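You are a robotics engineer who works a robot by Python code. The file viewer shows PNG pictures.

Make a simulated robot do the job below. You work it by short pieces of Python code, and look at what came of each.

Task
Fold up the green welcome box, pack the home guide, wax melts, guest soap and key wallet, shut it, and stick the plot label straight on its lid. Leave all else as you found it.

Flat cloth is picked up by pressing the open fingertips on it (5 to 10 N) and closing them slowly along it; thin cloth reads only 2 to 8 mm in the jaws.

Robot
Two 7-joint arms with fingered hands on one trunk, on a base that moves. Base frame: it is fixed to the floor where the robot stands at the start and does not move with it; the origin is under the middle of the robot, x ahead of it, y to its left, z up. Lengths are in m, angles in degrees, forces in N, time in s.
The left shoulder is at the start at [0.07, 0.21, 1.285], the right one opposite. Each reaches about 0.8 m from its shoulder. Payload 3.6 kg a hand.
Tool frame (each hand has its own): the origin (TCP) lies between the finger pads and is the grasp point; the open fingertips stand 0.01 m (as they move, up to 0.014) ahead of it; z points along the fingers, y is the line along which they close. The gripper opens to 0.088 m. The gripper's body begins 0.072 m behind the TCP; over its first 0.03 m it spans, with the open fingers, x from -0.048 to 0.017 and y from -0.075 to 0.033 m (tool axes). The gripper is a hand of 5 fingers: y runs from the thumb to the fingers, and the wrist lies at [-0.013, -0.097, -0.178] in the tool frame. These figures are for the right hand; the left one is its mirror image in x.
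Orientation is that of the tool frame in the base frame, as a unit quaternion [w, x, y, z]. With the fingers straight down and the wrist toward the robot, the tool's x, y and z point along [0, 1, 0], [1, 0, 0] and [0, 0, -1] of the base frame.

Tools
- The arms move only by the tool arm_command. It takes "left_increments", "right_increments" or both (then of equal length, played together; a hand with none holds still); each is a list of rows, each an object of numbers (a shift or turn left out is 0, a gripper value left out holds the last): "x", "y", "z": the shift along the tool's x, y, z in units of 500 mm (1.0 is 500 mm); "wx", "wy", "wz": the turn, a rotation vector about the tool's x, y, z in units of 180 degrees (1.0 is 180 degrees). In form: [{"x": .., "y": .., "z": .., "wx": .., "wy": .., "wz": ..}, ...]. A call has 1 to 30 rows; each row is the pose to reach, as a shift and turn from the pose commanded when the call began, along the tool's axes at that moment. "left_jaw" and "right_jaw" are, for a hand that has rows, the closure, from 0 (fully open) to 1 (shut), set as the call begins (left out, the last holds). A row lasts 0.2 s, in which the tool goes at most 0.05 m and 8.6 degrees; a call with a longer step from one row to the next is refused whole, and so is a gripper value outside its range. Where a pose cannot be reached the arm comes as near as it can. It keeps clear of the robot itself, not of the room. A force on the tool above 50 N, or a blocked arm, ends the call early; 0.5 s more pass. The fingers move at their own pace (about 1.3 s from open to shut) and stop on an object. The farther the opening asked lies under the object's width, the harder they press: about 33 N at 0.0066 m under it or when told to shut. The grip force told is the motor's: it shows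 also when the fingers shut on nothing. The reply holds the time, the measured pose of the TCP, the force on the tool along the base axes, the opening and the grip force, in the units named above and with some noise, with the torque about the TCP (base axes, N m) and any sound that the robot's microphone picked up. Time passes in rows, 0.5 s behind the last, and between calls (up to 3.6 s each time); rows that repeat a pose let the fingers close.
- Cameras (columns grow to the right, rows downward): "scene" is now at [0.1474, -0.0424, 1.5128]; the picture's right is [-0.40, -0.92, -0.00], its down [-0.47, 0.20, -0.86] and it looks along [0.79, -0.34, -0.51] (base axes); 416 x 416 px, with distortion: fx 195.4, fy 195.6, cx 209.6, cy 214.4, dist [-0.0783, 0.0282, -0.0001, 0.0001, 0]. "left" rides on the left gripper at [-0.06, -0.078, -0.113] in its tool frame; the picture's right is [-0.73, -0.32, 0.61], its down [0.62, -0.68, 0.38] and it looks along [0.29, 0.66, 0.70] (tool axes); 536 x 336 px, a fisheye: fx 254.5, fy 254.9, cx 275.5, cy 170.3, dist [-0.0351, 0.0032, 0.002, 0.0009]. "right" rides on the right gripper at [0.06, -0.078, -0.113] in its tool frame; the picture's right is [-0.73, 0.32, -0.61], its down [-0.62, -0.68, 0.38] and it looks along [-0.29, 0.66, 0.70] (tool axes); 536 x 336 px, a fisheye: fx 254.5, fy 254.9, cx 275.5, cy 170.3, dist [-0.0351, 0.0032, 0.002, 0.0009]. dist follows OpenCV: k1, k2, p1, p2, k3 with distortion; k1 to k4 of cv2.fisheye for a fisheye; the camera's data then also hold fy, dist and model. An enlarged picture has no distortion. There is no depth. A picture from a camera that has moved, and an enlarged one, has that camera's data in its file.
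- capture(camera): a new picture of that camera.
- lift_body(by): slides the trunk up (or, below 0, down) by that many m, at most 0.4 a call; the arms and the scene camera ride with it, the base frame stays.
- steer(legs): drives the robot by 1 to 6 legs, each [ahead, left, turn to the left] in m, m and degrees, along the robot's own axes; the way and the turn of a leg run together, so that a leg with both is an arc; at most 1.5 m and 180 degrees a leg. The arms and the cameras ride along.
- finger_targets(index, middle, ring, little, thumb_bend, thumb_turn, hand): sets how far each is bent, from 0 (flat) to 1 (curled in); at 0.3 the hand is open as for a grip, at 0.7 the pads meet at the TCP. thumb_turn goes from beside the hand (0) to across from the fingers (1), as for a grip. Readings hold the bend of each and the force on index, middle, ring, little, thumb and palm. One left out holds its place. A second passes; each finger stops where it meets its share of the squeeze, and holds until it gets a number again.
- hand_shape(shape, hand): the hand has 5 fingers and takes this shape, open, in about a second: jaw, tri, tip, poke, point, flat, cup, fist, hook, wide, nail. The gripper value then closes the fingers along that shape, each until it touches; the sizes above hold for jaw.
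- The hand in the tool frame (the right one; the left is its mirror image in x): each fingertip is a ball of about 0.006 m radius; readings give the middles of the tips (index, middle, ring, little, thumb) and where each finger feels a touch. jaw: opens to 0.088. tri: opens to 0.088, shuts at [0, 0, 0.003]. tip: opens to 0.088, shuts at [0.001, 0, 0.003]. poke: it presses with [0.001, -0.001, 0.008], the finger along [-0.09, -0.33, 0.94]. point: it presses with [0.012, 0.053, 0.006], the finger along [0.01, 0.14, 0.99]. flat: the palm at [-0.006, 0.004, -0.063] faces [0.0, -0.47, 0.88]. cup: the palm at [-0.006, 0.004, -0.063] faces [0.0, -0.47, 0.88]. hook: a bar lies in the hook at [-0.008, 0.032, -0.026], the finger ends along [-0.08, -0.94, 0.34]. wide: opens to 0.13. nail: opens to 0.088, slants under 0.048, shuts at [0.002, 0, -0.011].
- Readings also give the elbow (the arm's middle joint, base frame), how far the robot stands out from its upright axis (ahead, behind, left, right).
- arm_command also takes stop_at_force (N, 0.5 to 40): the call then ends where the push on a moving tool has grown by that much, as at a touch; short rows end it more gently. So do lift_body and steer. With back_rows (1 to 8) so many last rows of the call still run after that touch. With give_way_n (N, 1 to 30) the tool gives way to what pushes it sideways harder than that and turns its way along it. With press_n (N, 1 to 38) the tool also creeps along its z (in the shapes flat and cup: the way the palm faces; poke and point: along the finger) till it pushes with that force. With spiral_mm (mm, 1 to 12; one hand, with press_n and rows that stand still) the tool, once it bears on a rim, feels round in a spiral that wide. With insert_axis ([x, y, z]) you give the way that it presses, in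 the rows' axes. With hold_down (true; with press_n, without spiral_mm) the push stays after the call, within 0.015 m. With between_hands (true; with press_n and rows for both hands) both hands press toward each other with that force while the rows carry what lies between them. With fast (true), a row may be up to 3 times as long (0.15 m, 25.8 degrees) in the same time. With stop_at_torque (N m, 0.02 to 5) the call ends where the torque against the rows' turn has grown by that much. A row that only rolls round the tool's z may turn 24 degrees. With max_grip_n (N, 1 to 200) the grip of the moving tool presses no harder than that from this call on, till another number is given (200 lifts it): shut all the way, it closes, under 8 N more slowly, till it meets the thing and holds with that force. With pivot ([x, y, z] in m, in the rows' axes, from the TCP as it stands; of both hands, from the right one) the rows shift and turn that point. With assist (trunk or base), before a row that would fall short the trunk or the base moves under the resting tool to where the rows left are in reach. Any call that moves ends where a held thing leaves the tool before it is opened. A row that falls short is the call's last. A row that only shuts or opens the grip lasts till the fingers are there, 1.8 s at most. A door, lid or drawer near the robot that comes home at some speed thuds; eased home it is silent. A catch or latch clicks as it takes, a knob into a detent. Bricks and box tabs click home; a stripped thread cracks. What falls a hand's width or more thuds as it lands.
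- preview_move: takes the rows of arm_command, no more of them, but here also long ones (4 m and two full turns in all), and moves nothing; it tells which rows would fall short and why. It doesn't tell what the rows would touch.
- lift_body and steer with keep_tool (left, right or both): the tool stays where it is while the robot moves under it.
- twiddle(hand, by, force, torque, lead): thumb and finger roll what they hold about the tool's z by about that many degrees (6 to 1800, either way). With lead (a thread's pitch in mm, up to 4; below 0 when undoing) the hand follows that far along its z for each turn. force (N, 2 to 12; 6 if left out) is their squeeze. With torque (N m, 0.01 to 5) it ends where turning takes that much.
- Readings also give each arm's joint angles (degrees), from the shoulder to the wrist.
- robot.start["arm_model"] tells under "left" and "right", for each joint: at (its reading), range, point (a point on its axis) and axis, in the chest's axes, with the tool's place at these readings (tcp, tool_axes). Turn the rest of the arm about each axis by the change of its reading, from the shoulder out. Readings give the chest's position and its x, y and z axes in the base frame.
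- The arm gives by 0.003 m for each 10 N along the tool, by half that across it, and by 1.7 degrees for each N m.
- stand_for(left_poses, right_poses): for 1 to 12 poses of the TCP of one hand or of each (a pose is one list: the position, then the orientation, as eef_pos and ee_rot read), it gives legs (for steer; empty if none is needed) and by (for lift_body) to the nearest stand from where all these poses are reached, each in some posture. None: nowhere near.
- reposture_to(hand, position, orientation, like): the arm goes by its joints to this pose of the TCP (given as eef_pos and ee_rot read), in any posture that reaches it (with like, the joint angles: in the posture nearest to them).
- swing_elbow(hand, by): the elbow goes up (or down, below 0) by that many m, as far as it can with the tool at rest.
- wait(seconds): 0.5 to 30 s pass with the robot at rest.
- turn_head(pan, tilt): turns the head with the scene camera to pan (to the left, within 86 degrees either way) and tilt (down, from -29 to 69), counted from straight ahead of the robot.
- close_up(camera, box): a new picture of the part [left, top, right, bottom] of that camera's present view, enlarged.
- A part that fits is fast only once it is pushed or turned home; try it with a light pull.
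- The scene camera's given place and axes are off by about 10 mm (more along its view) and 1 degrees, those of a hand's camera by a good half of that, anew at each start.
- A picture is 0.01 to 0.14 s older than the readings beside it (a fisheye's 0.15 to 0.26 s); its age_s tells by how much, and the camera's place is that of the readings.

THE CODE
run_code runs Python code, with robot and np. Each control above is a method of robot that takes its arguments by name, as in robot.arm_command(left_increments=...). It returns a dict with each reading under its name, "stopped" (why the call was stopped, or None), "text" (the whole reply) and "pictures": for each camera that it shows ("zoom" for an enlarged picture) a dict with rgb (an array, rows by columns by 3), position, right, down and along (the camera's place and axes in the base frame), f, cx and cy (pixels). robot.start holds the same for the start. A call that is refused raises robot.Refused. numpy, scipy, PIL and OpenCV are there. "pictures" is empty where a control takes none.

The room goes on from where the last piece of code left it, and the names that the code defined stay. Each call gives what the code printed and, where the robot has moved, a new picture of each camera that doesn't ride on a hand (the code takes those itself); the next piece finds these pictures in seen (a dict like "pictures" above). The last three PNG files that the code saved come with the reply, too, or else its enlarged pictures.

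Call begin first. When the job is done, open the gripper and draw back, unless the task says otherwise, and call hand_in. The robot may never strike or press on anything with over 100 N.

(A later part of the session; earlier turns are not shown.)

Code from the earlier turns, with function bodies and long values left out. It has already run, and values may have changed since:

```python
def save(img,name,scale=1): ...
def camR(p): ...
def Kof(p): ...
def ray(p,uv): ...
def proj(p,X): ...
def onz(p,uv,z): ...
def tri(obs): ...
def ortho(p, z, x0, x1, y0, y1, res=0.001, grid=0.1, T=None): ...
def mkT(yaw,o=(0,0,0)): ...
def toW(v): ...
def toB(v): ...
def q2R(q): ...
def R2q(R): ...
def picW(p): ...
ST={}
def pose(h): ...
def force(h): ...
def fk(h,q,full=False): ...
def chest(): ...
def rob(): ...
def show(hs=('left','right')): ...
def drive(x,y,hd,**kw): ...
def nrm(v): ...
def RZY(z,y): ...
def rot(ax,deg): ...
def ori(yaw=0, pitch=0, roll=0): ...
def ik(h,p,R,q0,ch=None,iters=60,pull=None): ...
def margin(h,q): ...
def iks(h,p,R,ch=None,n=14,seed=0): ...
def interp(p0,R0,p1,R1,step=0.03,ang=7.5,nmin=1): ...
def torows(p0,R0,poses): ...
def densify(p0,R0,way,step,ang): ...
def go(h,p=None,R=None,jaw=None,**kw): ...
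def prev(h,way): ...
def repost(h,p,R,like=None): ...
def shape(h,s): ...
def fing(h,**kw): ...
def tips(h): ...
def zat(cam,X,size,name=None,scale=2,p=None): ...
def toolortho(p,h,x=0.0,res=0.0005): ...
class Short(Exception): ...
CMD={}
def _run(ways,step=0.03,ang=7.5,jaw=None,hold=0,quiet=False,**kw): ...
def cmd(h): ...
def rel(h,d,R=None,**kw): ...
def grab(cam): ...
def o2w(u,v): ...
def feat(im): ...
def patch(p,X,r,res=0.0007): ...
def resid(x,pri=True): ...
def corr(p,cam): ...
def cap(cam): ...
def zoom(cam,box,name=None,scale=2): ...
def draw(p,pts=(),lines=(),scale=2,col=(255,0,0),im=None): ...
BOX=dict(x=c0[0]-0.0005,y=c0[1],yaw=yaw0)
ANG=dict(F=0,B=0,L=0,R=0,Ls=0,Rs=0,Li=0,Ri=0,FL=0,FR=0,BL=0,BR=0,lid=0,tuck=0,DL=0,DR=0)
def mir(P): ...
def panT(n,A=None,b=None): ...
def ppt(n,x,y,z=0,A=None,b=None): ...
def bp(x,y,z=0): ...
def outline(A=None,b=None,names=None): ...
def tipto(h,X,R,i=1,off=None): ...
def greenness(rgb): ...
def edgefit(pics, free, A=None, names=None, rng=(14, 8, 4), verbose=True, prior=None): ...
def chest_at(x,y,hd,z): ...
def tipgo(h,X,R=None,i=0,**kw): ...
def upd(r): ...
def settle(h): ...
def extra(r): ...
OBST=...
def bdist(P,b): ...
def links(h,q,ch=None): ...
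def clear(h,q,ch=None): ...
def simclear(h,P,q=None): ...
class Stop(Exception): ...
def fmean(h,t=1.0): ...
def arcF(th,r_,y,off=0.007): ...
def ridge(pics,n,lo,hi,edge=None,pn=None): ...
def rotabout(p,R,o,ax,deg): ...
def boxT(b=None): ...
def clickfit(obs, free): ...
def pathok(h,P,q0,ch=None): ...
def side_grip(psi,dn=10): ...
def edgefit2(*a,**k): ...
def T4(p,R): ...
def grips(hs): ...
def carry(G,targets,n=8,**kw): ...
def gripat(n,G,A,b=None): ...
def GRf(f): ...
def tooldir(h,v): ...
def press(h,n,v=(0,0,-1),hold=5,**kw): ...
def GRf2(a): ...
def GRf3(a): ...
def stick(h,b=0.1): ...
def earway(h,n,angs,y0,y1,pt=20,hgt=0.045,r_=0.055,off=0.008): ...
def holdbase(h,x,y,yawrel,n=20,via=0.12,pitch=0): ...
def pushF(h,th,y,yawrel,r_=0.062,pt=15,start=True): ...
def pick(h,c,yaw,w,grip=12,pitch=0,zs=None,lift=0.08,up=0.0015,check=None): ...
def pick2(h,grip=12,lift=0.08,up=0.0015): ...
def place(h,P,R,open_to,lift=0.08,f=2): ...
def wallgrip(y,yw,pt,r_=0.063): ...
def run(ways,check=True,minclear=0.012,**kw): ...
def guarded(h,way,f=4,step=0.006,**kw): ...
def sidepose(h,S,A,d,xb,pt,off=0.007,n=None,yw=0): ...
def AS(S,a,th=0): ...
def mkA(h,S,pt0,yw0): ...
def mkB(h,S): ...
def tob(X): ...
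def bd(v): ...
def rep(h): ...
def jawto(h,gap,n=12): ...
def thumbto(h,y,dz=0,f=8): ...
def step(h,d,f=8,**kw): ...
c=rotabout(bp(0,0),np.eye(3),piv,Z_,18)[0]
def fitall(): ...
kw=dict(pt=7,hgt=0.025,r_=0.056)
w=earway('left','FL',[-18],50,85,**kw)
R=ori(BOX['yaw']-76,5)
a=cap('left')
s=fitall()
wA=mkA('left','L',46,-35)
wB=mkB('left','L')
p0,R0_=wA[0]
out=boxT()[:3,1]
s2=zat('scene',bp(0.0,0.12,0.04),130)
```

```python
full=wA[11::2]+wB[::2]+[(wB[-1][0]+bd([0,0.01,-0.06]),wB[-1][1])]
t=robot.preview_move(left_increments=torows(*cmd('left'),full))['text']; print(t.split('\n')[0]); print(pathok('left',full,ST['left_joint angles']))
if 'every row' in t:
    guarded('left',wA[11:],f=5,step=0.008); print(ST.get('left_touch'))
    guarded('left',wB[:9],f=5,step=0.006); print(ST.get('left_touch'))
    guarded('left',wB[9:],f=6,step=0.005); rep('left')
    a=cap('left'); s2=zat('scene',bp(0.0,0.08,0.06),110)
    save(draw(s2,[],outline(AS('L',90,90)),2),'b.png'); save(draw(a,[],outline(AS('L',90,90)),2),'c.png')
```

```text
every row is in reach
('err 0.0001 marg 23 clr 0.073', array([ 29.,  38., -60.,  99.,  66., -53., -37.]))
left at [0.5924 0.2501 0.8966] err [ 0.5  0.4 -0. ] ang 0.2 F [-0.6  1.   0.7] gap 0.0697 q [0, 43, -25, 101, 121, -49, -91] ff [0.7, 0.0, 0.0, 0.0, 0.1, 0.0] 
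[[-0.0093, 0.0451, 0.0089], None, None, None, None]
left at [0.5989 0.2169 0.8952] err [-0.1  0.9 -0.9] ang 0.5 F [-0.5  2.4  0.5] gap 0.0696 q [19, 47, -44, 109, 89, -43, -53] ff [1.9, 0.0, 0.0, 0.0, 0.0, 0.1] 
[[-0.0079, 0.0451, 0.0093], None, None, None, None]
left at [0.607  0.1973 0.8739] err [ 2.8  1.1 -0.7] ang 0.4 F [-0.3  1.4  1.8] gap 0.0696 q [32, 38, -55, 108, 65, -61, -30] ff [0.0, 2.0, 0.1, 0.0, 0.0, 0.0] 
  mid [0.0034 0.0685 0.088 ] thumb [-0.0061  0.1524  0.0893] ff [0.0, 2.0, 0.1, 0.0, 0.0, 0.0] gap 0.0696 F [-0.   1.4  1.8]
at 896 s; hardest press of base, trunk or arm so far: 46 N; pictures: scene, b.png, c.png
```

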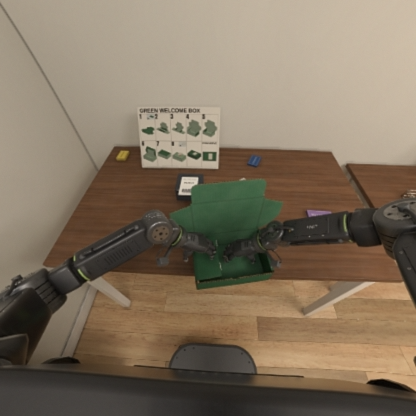

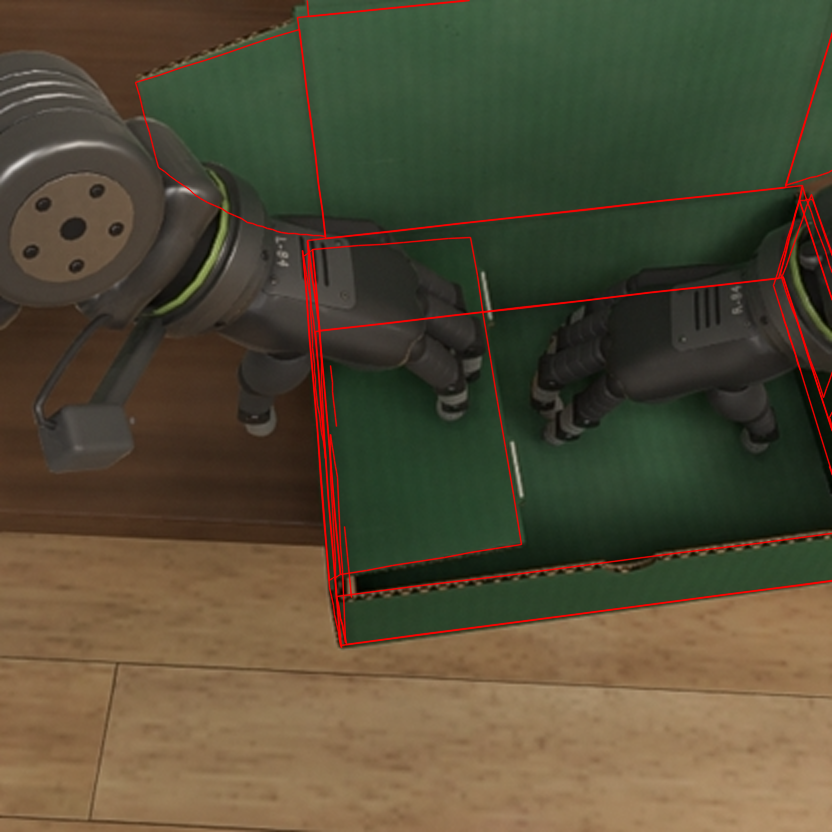

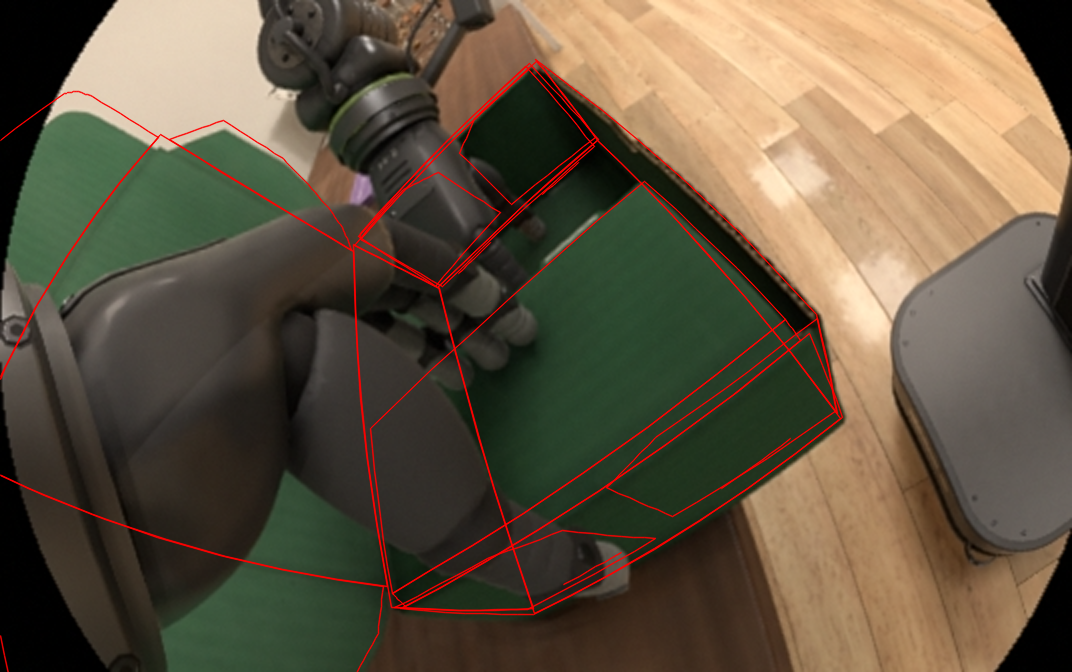

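```python
def tcpto(h,y=None,z=None,f=8):
    t=tob(pose(h)[0]); step(h,[0,0 if y is None else y-t[1],0 if z is None else z-t[2]],f=f)
tcpto('left',0.108,0.067)
jawto('left',0.056)
thumbto('left',0.140,-0.004)
thumbto('left',0.139,-0.016)
jawto('left',0.046)
thumbto('left',0.139,-0.004)
jawto('left',0.037)
thumbto('left',0.139,-0.004)
jawto('left',0.029)
tcpto('left',0.1155,0.027)
b=zat('right',bp(0,0.10,0.03),170); save(draw(b,[],outline(AS('L',88,160),names=['base','Li'])+outline()[-4:],1.6),'a.png')
```

```text
mid [0.0008 0.0649 0.066 ] thumb [-0.0082  0.1483  0.0658] ff [0.1, 1.5, 0.0, 0.0, 0.1, 0.0] gap 0.0689 F [-0.2  1.1  1.7]
  mid [0.001  0.0711 0.0648] thumb [-0.0089  0.141   0.0658] ff [0.1, 1.4, 0.0, 0.1, 0.0, 0.1] gap 0.0581 F [-0.2  0.5  1.5]
  mid [0.0019 0.0717 0.0615] thumb [-0.0088  0.1404  0.0607] ff [0.0, 1.4, 0.0, 0.0, 0.0, 0.0] gap 0.0577 F [ 0.4 -0.3  1. ]
  mid [0.0009 0.0684 0.0458] thumb [-0.0083  0.1382  0.0445] ff [0.8, 1.0, 0.1, 0.0, 0.1, 0.0] gap 0.0581 F [-0.6 -0.9  2.3]
  mid [0.0008 0.0763 0.0434] thumb [-0.0078  0.1325  0.0431] ff [1.8, 0.2, 0.0, 0.0, 5.9, 0.0] gap 0.044 F [-0.6  4.2  0.5]
  > ['stopped in row 2 (left hand): the held thing left the tool; the commanded pose is now the measured one']
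  mid [0.0011 0.0799 0.0403] thumb [-0.0077  0.1402  0.0409] ff [1.0, 1.3, 0.1, 0.0, 0.0, 0.0] gap 0.0472 F [-0.  -2.2  1.9]
  mid [0.0021 0.087  0.0413] thumb [-0.0077  0.1348  0.0427] ff [1.1, 0.5, 0.4, 0.0, 1.9, 0.1] gap 0.0355 F [0.4 0.8 1. ]
  > ['stopped in row 2 (left hand): the held thing left the tool; the commanded pose is now the measured one']
  mid [0.0008 0.0882 0.0358] thumb [-0.0089  0.1401  0.0375] ff [0.8, 1.4, 0.0, 0.0, 0.1, 0.1] gap 0.0378 F [ 0.8 -2.   0.7]
  mid [-0.0006  0.0952  0.0382] thumb [-0.0098  0.134   0.0376] ff [0.6, 0.9, 0.4, 0.1, 1.4, 0.1] gap 0.028 F [0.2 0.3 2.3]
  > ['stopped in row 4 (left hand): the held thing left the tool; the commanded pose is now the measured one']
  mid [0.0013 0.0938 0.0267] thumb [-0.0075  0.1362  0.0274] ff [1.1, 0.6, 0.1, 0.1, 0.0, 0.1] gap 0.0299 F [-1.  -1.6  1.3]
at 919 s; hardest press of base, trunk or arm so far: 46 N; pictures: scene, a.png
```

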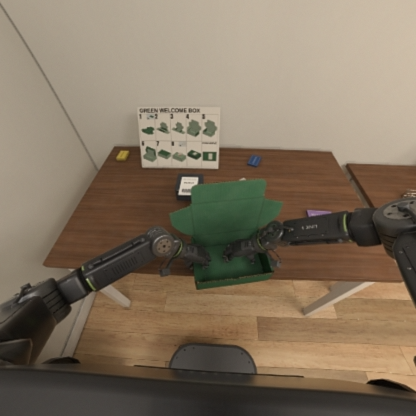

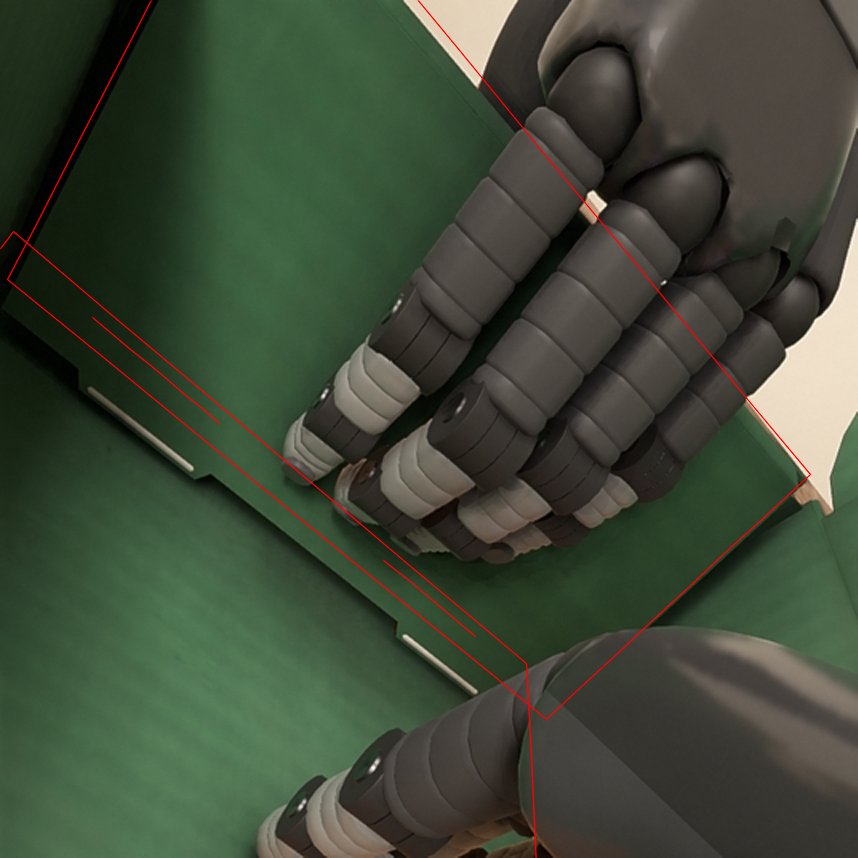

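```python
r=_run({'left':[(cmd('left')[0]+bd([0,0.001,0]),None)]},step=0.002,jaw={'left':1},max_grip_n=22,hold=4,quiet=True); rep('left')
p0,R0_=pose('left'); piv=tips('left')[4]; ax=-boxT()[:3,0]
for a in (4,8,12):
    p,R=rotabout(p0,R0_,piv,ax,a)
    r=_run({'left':[(p+bd([0,0.00022*a,0]),R)]},step=0.002,ang=2,hold=1,quiet=True); rep('left')
r=_run({'left':[(cmd('left')[0]+bd([0,0.001,0]),None)]},step=0.002,jaw={'left':1},max_grip_n=32,hold=4,quiet=True); rep('left')
b=zat('right',bp(-0.043,0.118,0.003),70); save(draw(b,[],outline()[-4:],1.3),'a.png')
```

```text
mid [0.0024 0.1007 0.0279] thumb [-0.0086  0.1322  0.0265] ff [7.6, 3.2, 2.4, 0.0, 17.4, 0.0] gap 0.0221 F [-0.9  3.2  0. ]
  mid [0.001  0.1063 0.0286] thumb [-0.0081  0.1341  0.0265] ff [7.6, 3.8, 1.7, 0.4, 17.3, 0.0] gap 0.0174 F [-0.7  2.3 -7.1]
  mid [-0.0002  0.1081  0.0289] thumb [-0.0084  0.1333  0.0262] ff [6.5, 3.1, 2.1, 1.1, 16.8, 0.1] gap 0.0153 F [-0.   4.3 -6.6]
  mid [0.0006 0.1118 0.032 ] thumb [-0.0086  0.1327  0.0285] ff [6.9, 3.3, 1.7, 1.9, 16.5, 0.0] gap 0.0124 F [ 0.6  1.3 -6.8]
  mid [0.001  0.1166 0.0289] thumb [-0.0091  0.1315  0.0274] ff [12.2, 5.3, 2.4, 4.3, 26.6, 0.1] gap 0.0065 F [ 1.8  1.6 -7.5]
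at 929 s; hardest press of base, trunk or arm so far: 46 N; pictures: scene, a.png
```

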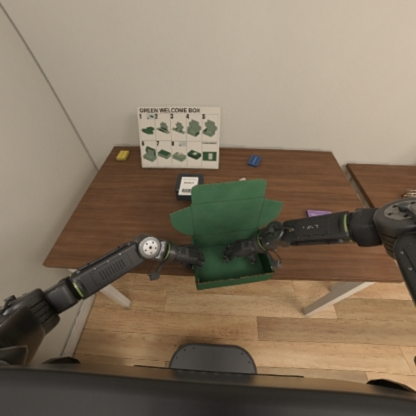

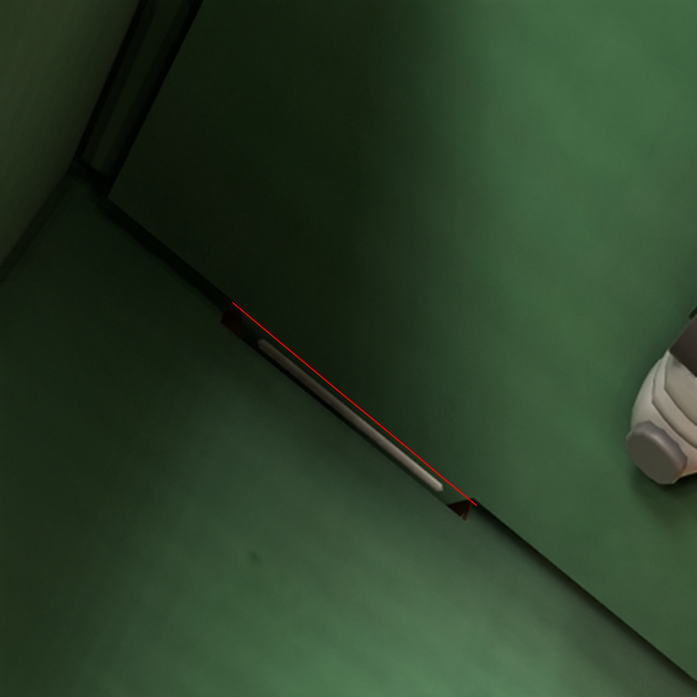

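```python
p0,R0_=pose('left'); piv=tips('left')[4]
for a in (-4,-8,-12,-16):
    p,R=rotabout(p0+[0,0,-0.002],R0_,piv,ax,a)
    r=_run({'left':[(p,R)]},step=0.002,ang=2,hold=1,quiet=True); rep('left')
jawto('left',0.018,n=30)
b=zat('right',bp(-0.043,0.118,0.003),70); b2=zat('right',bp(0.043,0.118,0.003),70); save(np.hstack([b['rgb'],b2['rgb']]),'a.png')
```

```text
mid [-0.0003  0.118   0.0276] thumb [-0.0102  0.1331  0.027 ] ff [13.9, 7.3, 3.0, 3.0, 26.7, 0.0] gap 0.0078 F [-0.9  0.5  3. ]
  mid [-0.0002  0.1177  0.0269] thumb [-0.0102  0.1328  0.0274] ff [12.5, 7.2, 2.7, 3.1, 27.7, 0.1] gap 0.0078 F [-4.7  2.1  5.2]
  mid [-0.0006  0.1181  0.0266] thumb [-0.0089  0.133   0.0275] ff [13.8, 7.7, 2.7, 2.9, 25.9, 0.0] gap 0.0074 F [-3.1 -0.2  3.8]
  mid [0.0015 0.1151 0.0272] thumb [-0.0068  0.1315  0.0274] ff [15.4, 7.4, 2.2, 2.9, 26.4, 0.0] gap 0.0075 F [-2.9 -1.9  3.7]
  > ['heard: click, click, click, click']
  mid [0.0013 0.1091 0.0239] thumb [-0.0066  0.1401  0.0272] ff [0.0, 0.1, 0.1, 0.0, 0.0, 0.1] gap 0.0191 F [-0.3 -1.5  0.7]
at 939 s; hardest press of base, trunk or arm so far: 46 N; pictures: scene, a.png
```

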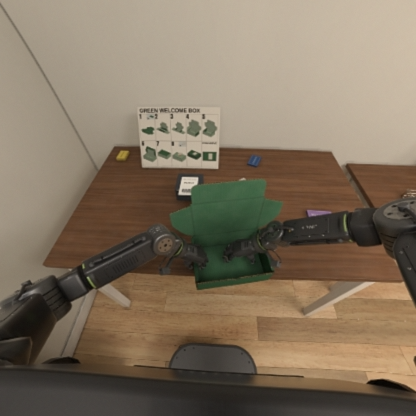

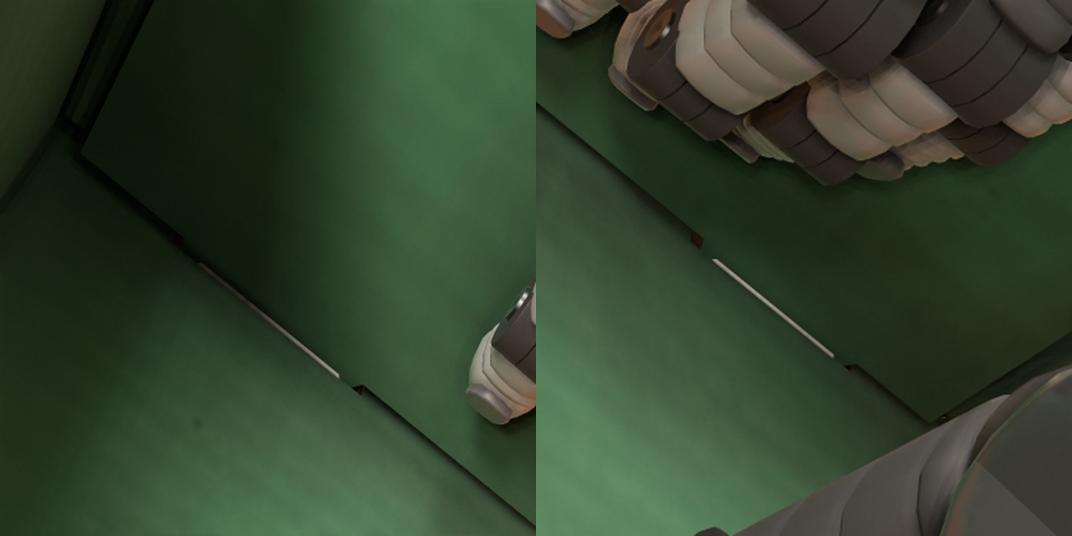

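```python
ANG.update(L=90,Ls=90,Li=90,FL=90,BL=90,F=88,B=87,lid=1)
go('left',bp(-0.008,0.122,0.05),ori(BOX['yaw']-88,4),step=0.008,ang=3,quiet=True)
rel('right',[0,0,0.10],step=0.015,quiet=True)
Rg=ori(BOX['yaw']+86,6)
run({'right':[(bp(-0.008,-0.122,0.115),Rg)]},jaw={'right':0.6},step=0.015,quiet=True,hold=2)
go('right',bp(-0.008,-0.122,0.05),Rg,step=0.01)
run({h:[(None,None)] for h in('left','right')},jaw={'left':1,'right':1},max_grip_n=8,hold=5)
G=grips(['left','right'])
carry(G,[dict(x=0.688,y=0.235,yaw=0,dz=0.002),dict(dz=0)],n=14)
run({h:[(None,None)] for h in G},jaw={'left':0.6,'right':0.6},hold=4,quiet=True)
run({h:[(cmd(h)[0]+[0,0,0.075],None)] for h in G},step=0.015,quiet=True)
run({'left':[([0.60,0.46,0.95],ori(-45,10))],'right':[([0.60,0.0,0.95],ori(45,10))]},step=0.02,quiet=True)
s=zat('scene',bp(0.0,0,0.08),170); a=cap('left'); b=cap('right')
save(draw(s,[],outline(),2.4),'a.png'); save(np.vstack([draw(a,[],outline(),1.6),draw(b,[],outline(),1.6)]),'b.png')
```

```text
right at [ 0.646  -0.0323  0.8296] err [ 0.6 -0.4 -1.9] ang 0.2 F [ 0.4 -0.3 -1.3] gap 0.0343 q [79, 43, -124, 82, -29, 38, 76] ff [0.0, 0.0, 0.0, 0.0, 0.0, 0.0] 
left at [0.6038 0.2101 0.8325] err [ 0.1 -0.1  0.4] ang 0.1 F [ 0.1 -2.7  0.5] gap 0.0052 q [26, 40, -55, 103, 67, -52, -38] ff [3.5, 1.8, 3.1, 2.0, 7.5, 0.0] 
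right at [ 0.6461 -0.0314  0.831 ] err [0.1 0.8 1.4] ang 0.0 F [0.3 2.7 0. ] gap 0.007 q [79, 43, -124, 82, -29, 38, 76] ff [4.6, 3.0, 0.7, 1.2, 6.4, 0.1] 
left at [0.6797 0.3573 0.8314] err [-1.1 -1.2 -1.1] ang 0.5 F [-0.7 -1.4  2.2] gap 0.0052 q [34, 44, -47, 75, 96, -67, -81] ff [2.7, 1.7, 3.2, 1.6, 7.8, 0.0] 
right at [0.6788 0.1147 0.8335] err [-1.9  1.4  2.5] ang 0.3 F [-0.4  2.2 -0.7] gap 0.0065 q [80, 22, -127, 78, -26, 20, 95] ff [3.5, 2.7, 1.3, 0.5, 6.1, 0.0]
at 965 s; hardest press of base, trunk or arm so far: 46 N; pictures: scene, a.png, b.png
```

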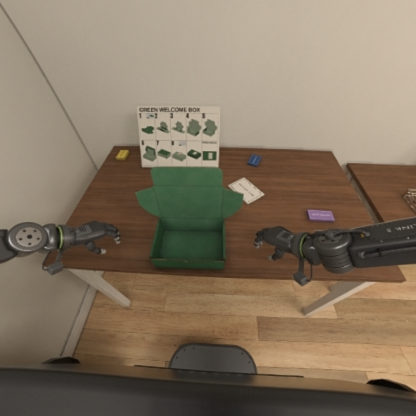

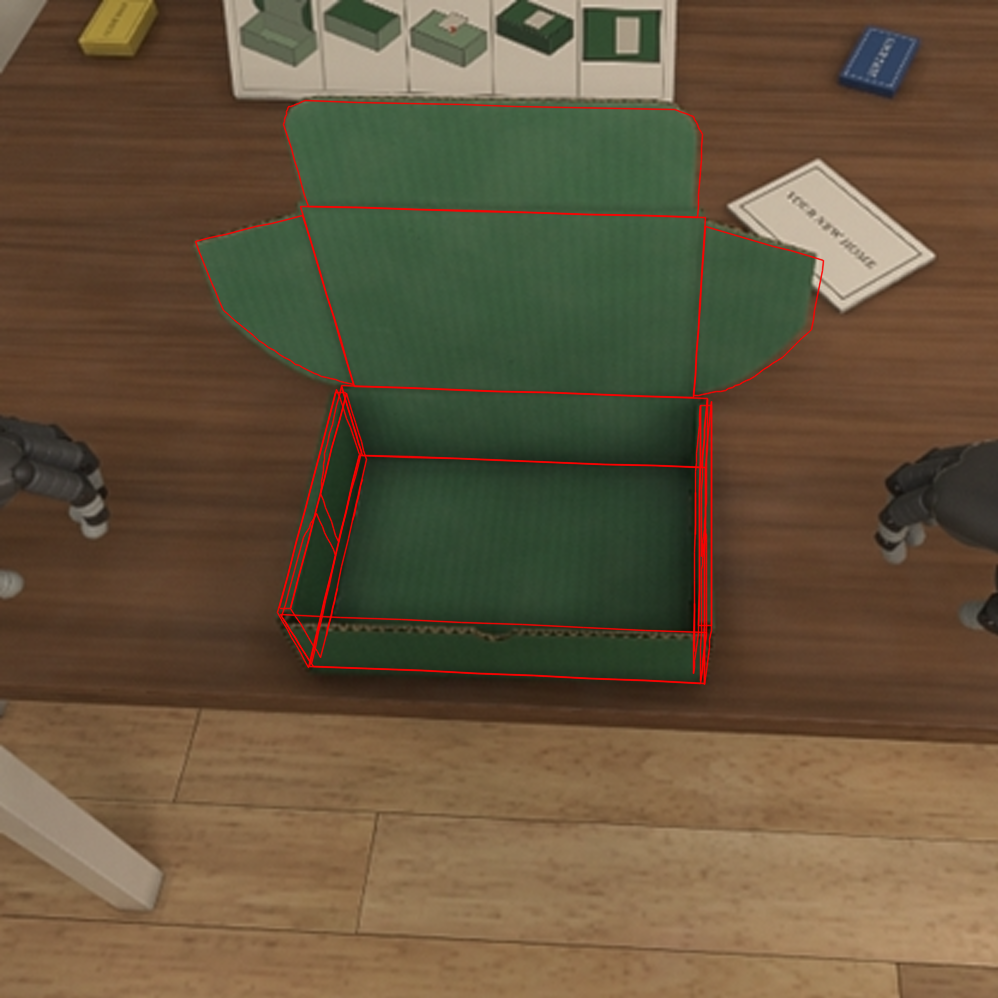

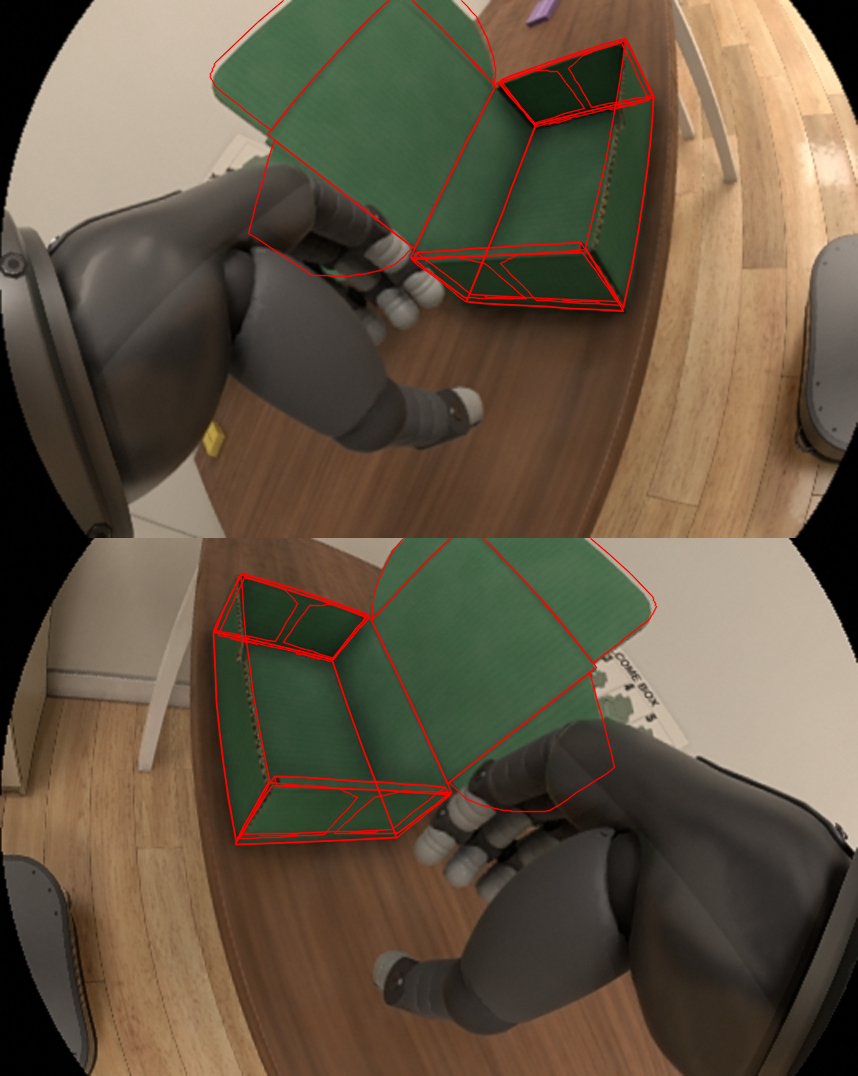

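```python
BOX['x']-=0.001; ANG['F']=86.5; ANG['DR']=4
OBST['box']=([0.60,0.108,0.78],[0.772,0.362,0.862]); OBST['lid']=([0.765,0.05,0.86],[0.785,0.42,1.095])
go('right',[0.80,-0.15,0.95],ori(25,0),step=0.03)
upd(robot.wait(seconds=0.5))
sg=zat('scene',[1.0,0.02,0.785],70); bg=zat('right',[1.0,0.02,0.785],170)
save(np.hstack([ortho(sg,0.785,0.89,1.13,-0.10,0.14,0.0004,0.02),ortho(bg,0.785,0.89,1.13,-0.10,0.14,0.0004,0.02)]),'a.png'); save(bg['rgb'],'b.png',1.5)
go('left',[0.62,0.55,1.0],RZY([0.1,-1,-0.1],[-0.3,0,-1]) if False else ori(-100,25),step=0.03)
upd(robot.wait(seconds=0.5)); a=cap('left'); c=rob()
L=[[(c[0]+dx,c[1]+dy,z) for dx,dy in((0.15,-0.12),(0.15,0.12),(-0.1,0.12))] for z in (0.6,0.78,1.0,1.15)]
save(draw(a,[],L,2),'c.png')
```

```text
right at [ 0.7992 -0.1476  0.9508] err [-0.8  2.4  0.8] ang 0.2 F [-0.4 -0.3 -0.1] gap 0.035 q [101, 48, -133, 82, 102, -21, 3] ff [0.0, 0.1, 0.0, 0.0, 0.1, 0.1] 
Traceback (most recent call last):
  File "code105", line 8, in <module>
    go('left',[0.62,0.55,1.0],RZY([0.1,-1,-0.1],[-0.3,0,-1]) if False else ori(-100,25),step=0.03)
    ~~^^^^^^^^^^^^^^^^^^^^^^^^^^^^^^^^^^^^^^^^^^^^^^^^^^^^^^^^^^^^^^^^^^^^^^^^^^^^^^^^^^^^^^^^^^^^
  File "code10", line 74, in go
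    def go(h,p=None,R=None,jaw=None,**kw): return run({h:[(p,R)]},jaw=None if jaw is None else {h:jaw},**kw)
                                                  ~~~^^^^^^^^^^^^^^^^^^^^^^^^^^^^^^^^^^^^^^^^^^^^^^^^^^^^^^^
  File "code66", line 8, in run
    if 'every row is in reach' not in t: raise Short(t.split('\n')[0])
                                         ^^^^^^^^^^^^^^^^^^^^^^^^^^^^^
Short: left hand would fall short: row 7, 8 (row 7: joint 6 at its end (1 is at the shoulder); short by 0.012 m and 6.0 degrees; no clear posture reaches the last pose from here; it does with the base 0.071 m ahead and 0.071 to the left; it does with the tool turned by [9.0, -12.0, 0.0] degrees about the base axes; with assist the robot looks for a place from which the rows are in reach)
at 968 s; hardest press of base, trunk or arm so far: 46 N; pictures: scene, a.png, b.png
```

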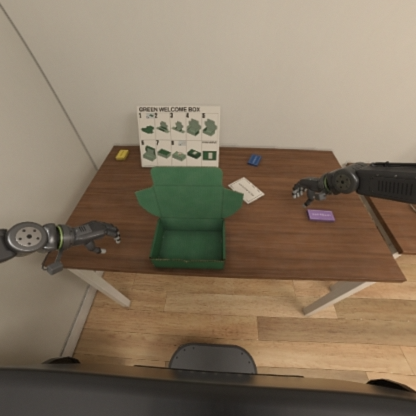

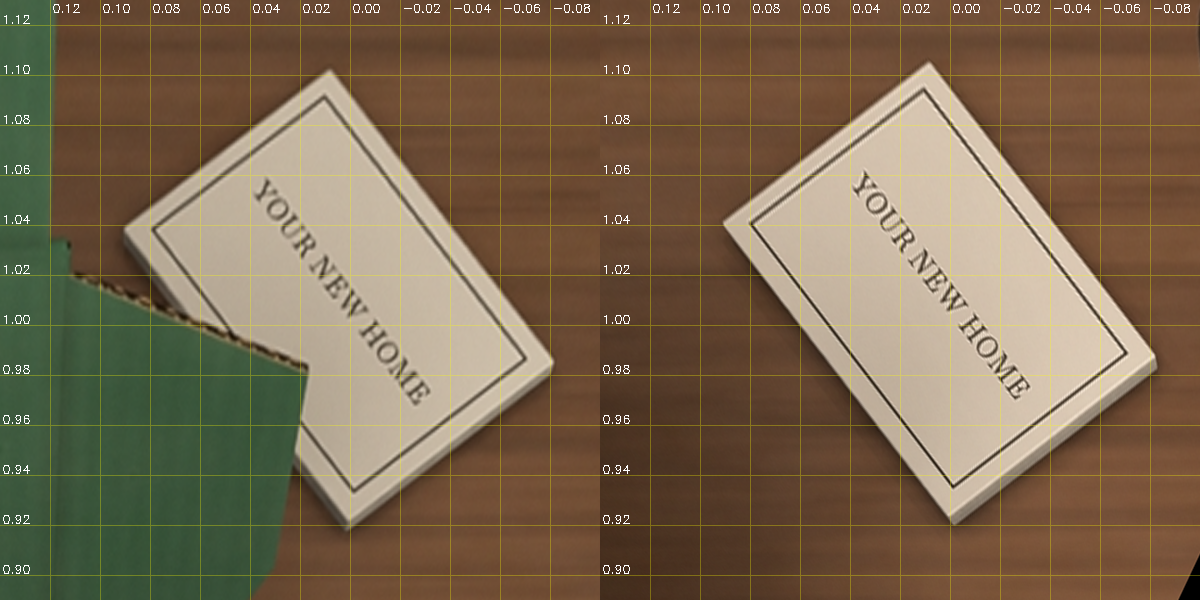

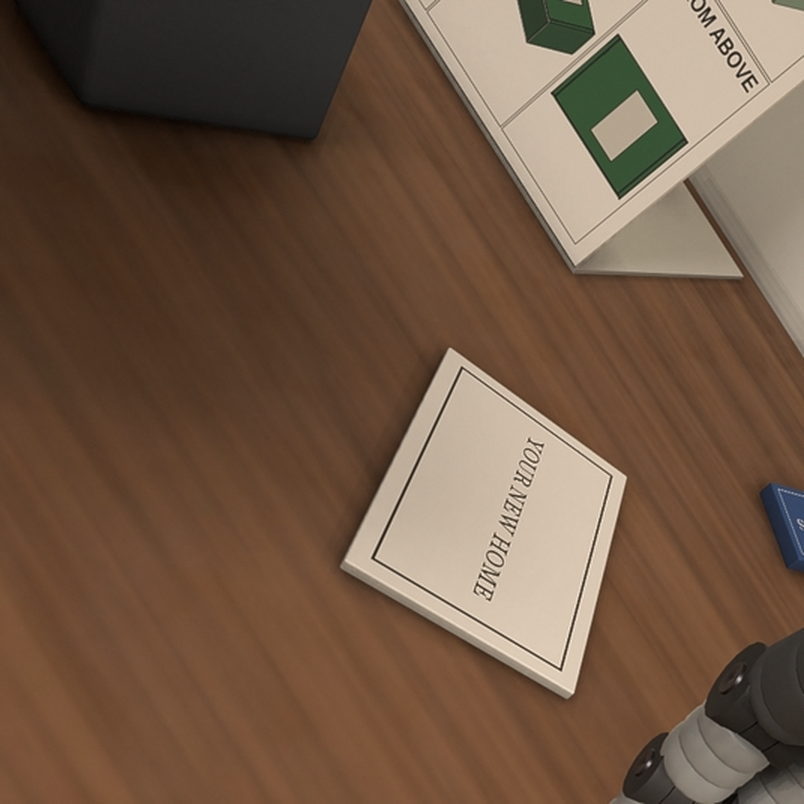

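```python
go('left',[0.50,0.52,1.0],ori(-80,20),step=0.03)
upd(robot.wait(seconds=0.5)); a=cap('left'); c=rob()
L=[[(c[0]+dx,c[1]+dy,z) for dx,dy in((0.15,-0.1),(0.15,0.1),(0.0,0.1),(0,-0.1))] for z in (0.4,0.6,0.78,1.0,1.15)]
save(draw(a,[],L,2),'c.png')
sk=zat('scene',[1.25,-0.05,0.785],70); bk=zat('right',[1.25,-0.05,0.785],100); ss=zat('scene',[1.27,0.72,0.79],70); ls=zat('left',[1.27,0.72,0.79],100)
save(np.hstack([ortho(sk,0.79,1.16,1.36,-0.15,0.05,0.0005,0.02),ortho(bk,0.79,1.16,1.36,-0.15,0.05,0.0005,0.02),ortho(ss,0.80,1.16,1.36,0.62,0.82,0.0005,0.02)]),'a.png')
```

```text
left at [0.4946 0.5207 0.9971] err [-5.4  0.7 -2.9] ang 0.6 F [ 0.6 -0.4 -0.1] gap 0.0358 q [28, 106, -66, 106, 165, -61, -120] ff [0.0, 0.0, 0.1, 0.0, 0.1, 0.0]
at 970 s; hardest press of base, trunk or arm so far: 46 N; pictures: scene, c.png, a.png
```

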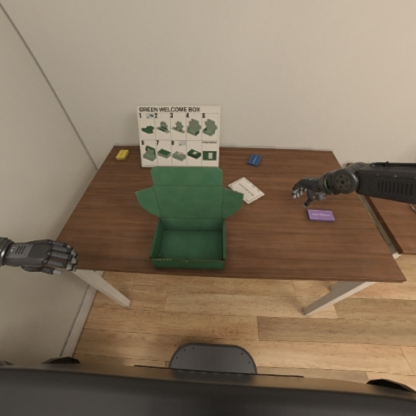

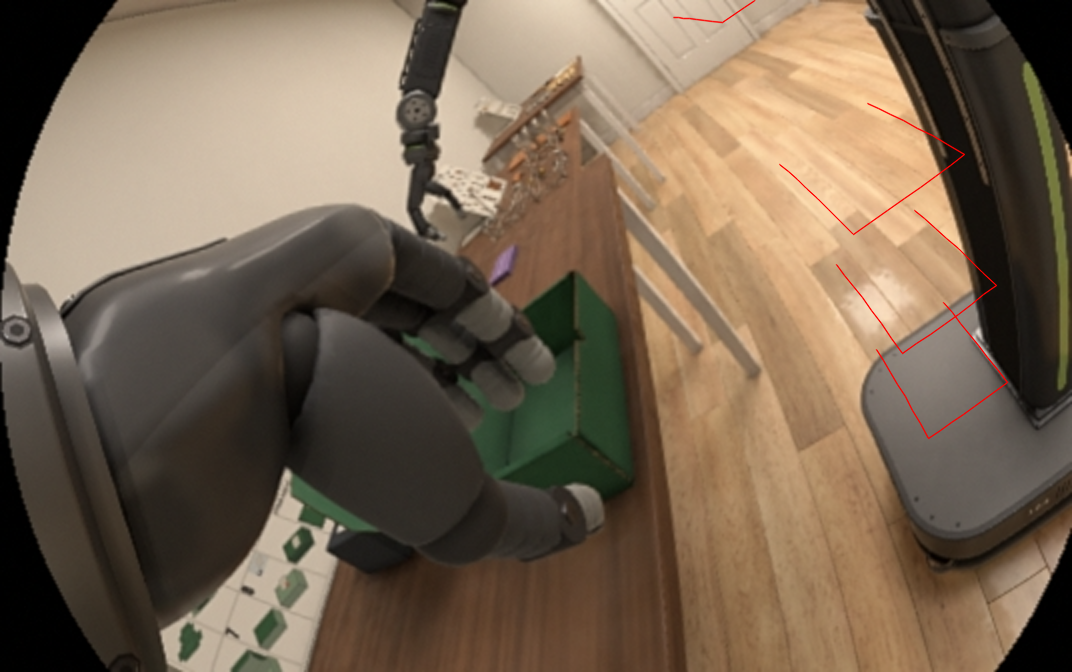

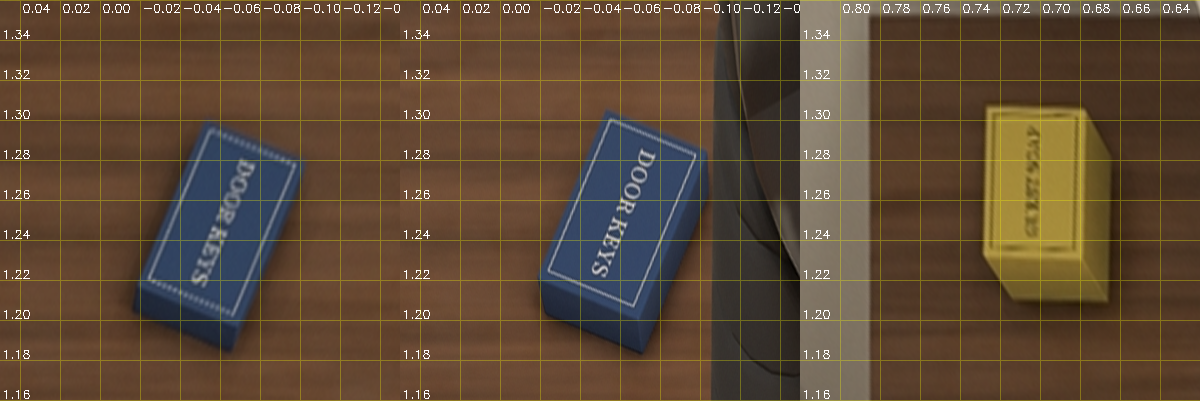

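```python
run({'left':[([0.50,0.52,1.0],ori(-40,20)),([0.46,0.62,1.03],ori(0,25))]},step=0.03)
pgd=np.array([1.0125,0.004,0.792])
for st in [(0.45,0.05,10,1.26),(0.42,0.05,0,1.26),(0.45,-0.05,10,1.26),(0.40,0.10,15,1.22),(0.48,0.08,0,1.26)]:
    ch=chest_at(*st); o=iks('right',pgd,ori(-52,0),ch,n=10)
    print(st,[(round(m),q.tolist(),round(clear('right',q,ch)[0],3)) for m,q,el in o[:3]])
```

```text
left at [0.4551 0.6161 1.0301] err [-4.9 -3.9  0.1] ang 0.4 F [ 0.7 -0.   1.1] gap 0.0358 q [81, 142, -113, 131, 151, -8, -79] ff [0.0, 0.0, 0.0, 0.1, 0.0, 0.1] 
(0.45, 0.05, 10, 1.26) [(4, [71.0, 12.0, -119.0, 66.0, -127.0, 77.0, -44.0], 0.05), (3, [22.0, -20.0, 2.0, 66.0, 125.0, 76.0, -107.0], -0.021), (2, [22.0, -21.0, 4.0, 66.0, -56.0, -75.0, 72.0], -0.023)]
(0.42, 0.05, 0, 1.26) [(10, [64.0, -7.0, -112.0, 35.0, 50.0, -71.0, 117.0], 0.04), (8, [62.0, -7.0, -104.0, 35.0, -137.0, 73.0, -65.0], 0.036), (6, [41.0, -17.0, -25.0, 35.0, 147.0, 75.0, -90.0], 0.004)]
(0.45, -0.05, 10, 1.26) [(4, [67.0, -7.0, -118.0, 41.0, -121.0, 77.0, -51.0], 0.052), (2, [65.0, -7.0, -113.0, 41.0, 54.0, -79.0, 128.0], 0.051)]
(0.4, 0.1, 15, 1.22) [(5, [76.0, 27.0, -117.0, 73.0, 53.0, -76.0, 131.0], 0.05), (4, [28.0, -19.0, 19.0, 73.0, 124.0, 74.0, -121.0], -0.05), (4, [74.0, 28.0, -113.0, 73.0, -129.0, 77.0, -50.0], 0.05)]
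(0.48, 0.08, 0, 1.26) [(3, [69.0, 6.0, -118.0, 67.0, -131.0, 78.0, -46.0], 0.046), (2, [19.0, -19.0, -13.0, 67.0, 132.0, 79.0, -106.0], -0.021), (1, [18.0, -22.0, -8.0, 67.0, 127.0, 76.0, -108.0], -0.028)]
at 973 s; hardest press of base, trunk or arm so far: 46 N; pictures: scene
```

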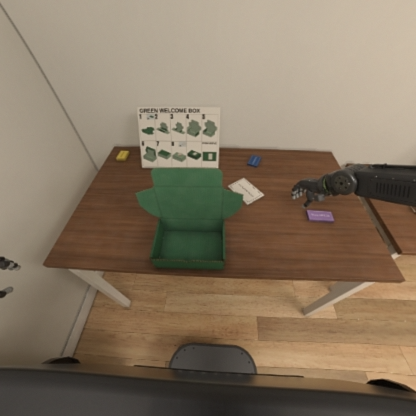

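```python
def scan(h,poses,xs,ys,hds,zs,top=8,n=4):
    res=[]
    for x in xs:
     for y in ys:
      for hd in hds:
       for z in zs:
        ch=chest_at(x,y,hd,z); sg=1 if h=='left' else -1
        sh=ch[0]+ch[1]@[0.068,0.21*sg,0]; p,R=poses[0]
        if np.linalg.norm(p+R@[0.013*sg,-0.097,-0.178]-sh)>0.585: continue
        best=None
        for m,q,el in iks(h,*poses[0],ch,n=n):
            mm=m; cl=clear(h,q,ch)[0]; qq=q
            for p,R in poses[1:]:
                qq,e=ik(h,p,R,qq,ch); mm=min(mm,margin(h,qq) if e<1e-3 else -1); cl=min(cl,clear(h,qq,ch)[0])
            sc=min(mm,cl*600)
            if best is None or sc>best[0]: best=(round(sc,1),(x,y,hd,z),round(mm),round(cl,3),q.astype(int).tolist())
        if best: res.append(best)
    for b in sorted(res,key=lambda t:-t[0])[:top]: print(b)
for yw in (-52,128):
    print(yw); scan('right',[(pgd,ori(yw,0)),(pgd+[0,0,0.08],ori(yw,0))],(0.42,0.50),(-0.15,0.0,0.15),(-20,0,25),(1.26,1.36),top=5)
```

```text
-52
(8.1, (0.42, 0.15, 25, 1.36), 8, 0.053, [53, 37, -109, 60, 39, -62, 137])
(2.4, (0.42, 0.15, 0, 1.26), 2, 0.04, [68, 11, -114, 56, 48, -70, 121])
(1.9, (0.5, 0.0, 25, 1.36), 2, 0.051, [51, 20, -106, 63, 38, -79, 146])
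(1.8, (0.42, 0.15, 25, 1.26), 2, 0.02, [83, -18, 141, 85, 7, 3, -90])
(1.3, (0.42, 0.0, 25, 1.26), 1, 0.054, [69, 25, -113, 68, 52, -80, 139])
128
(25.5, (0.5, 0.0, 25, 1.26), 25, 0.049, [62, 43, -101, 67, 127, -53, -101])
(24.9, (0.5, -0.15, 25, 1.26), 25, 0.045, [62, 17, -98, 44, 125, -56, -96])
(18.6, (0.5, 0.15, 25, 1.26), 19, 0.05, [59, 60, -102, 70, 133, -58, -118])
(18.2, (0.5, 0.15, 25, 1.36), 18, 0.047, [44, 42, -94, 38, 137, -63, -134])
at 973 s; hardest press of base, trunk or arm so far: 46 N; pictures: none, as the robot has not moved
```

```python
go('right',[0.66,-0.17,0.97],ori(65,5),step=0.03)
shape('right','wide')
drive(0.49,0.0,0); drive(rob()[0],rob()[1],25); CMD.clear(); show()
upd(robot.turn_head(pan=-25,tilt=58))
Rg=ori(127.7,0); P=pgd+Rg[:,0]*0.006
run({'right':[(P+[0,-0.01,0.11],Rg)]},step=0.025)
go('right',P+[0,0,0.03],Rg,step=0.012); print(ST['right_fingertips'])
b=cap('right'); sg=zat('scene',[1.0,0.0,0.785],110)
GC=np.array([(1.103,0.008),(0.986,-0.082),(0.922,0.0),(1.039,0.090),(1.103,0.008)]); GC=np.c_[GC,np.full(5,0.785)]
T=tips('right'); T0=T.copy(); T0[:,2]=0.785
save(draw(b,list(T0),[GC],2),'a.png'); save(draw(sg,list(T0),[GC],2),'b.png')
```

```text
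right at [ 0.6593 -0.1698  0.9705] err [-0.7  0.2  0.5] ang 0.5 F [-1.   0.6  0.3] gap 0.035 q [88, 75, -109, 100, 126, -42, -64] ff [0.1, 0.0, 0.0, 0.1, 0.0, 0.0] 
drive [ 0.4943  0.0061 -0.4   ] None
drive [ 0.4921  0.0056 25.6   ] None
left p [0.5233 0.5526 1.031 ] z [ 0.38  0.19 -0.91] y [0.81 0.41 0.42] F [ 0.4 -0.9 -0.3] gap 0.0358 q [80.0, 141.9, -111.8, 131.0, 151.6, -7.8, -78.4] ff [0.1, 0.0, 0.1, 0.1, 0.0, 0.0]
right p [ 1.0488 -0.0641  0.9705] z [ 0.    0.09 -1.  ] y [-0.02  1.    0.09] F [-0.2  0.8 -0.2] gap 0.1298 q [88.2, 75.1, -109.2, 99.5, 126.0, -41.8, -64.1] ff [0.0, 0.0, 0.0, 0.1, 0.1, 0.0]
t 980.1 rob [ 0.4921  0.0056 25.6   ] chest z 1.2579 stopped None
right at [ 1.0064 -0.0094  0.9021] err [-1.4  0.3  0.1] ang 0.3 F [-0.2  1.6  0.2] gap 0.1298 q [81, 56, -109, 89, 127, -55, -90] ff [0.0, 0.0, 0.1, 0.0, 0.0, 0.1] 
right at [1.0059 0.0012 0.8227] err [-1.9  0.9  0.7] ang 0.3 F [0.5 0.  0.3] gap 0.1298 q [70, 48, -108, 77, 130, -50, -99] ff [0.0, 0.0, 0.1, 0.0, 0.0, 0.0] 
[[0.0055, 0.0701, -0.0124], [-0.0086, 0.071, -0.0108], [-0.0228, 0.0712, -0.0143], [-0.0385, 0.0658, -0.0334], [0.0003, -0.0709, -0.0135]]
at 985 s; hardest press of base, trunk or arm so far: 46 N; pictures: scene, a.png, b.png
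```

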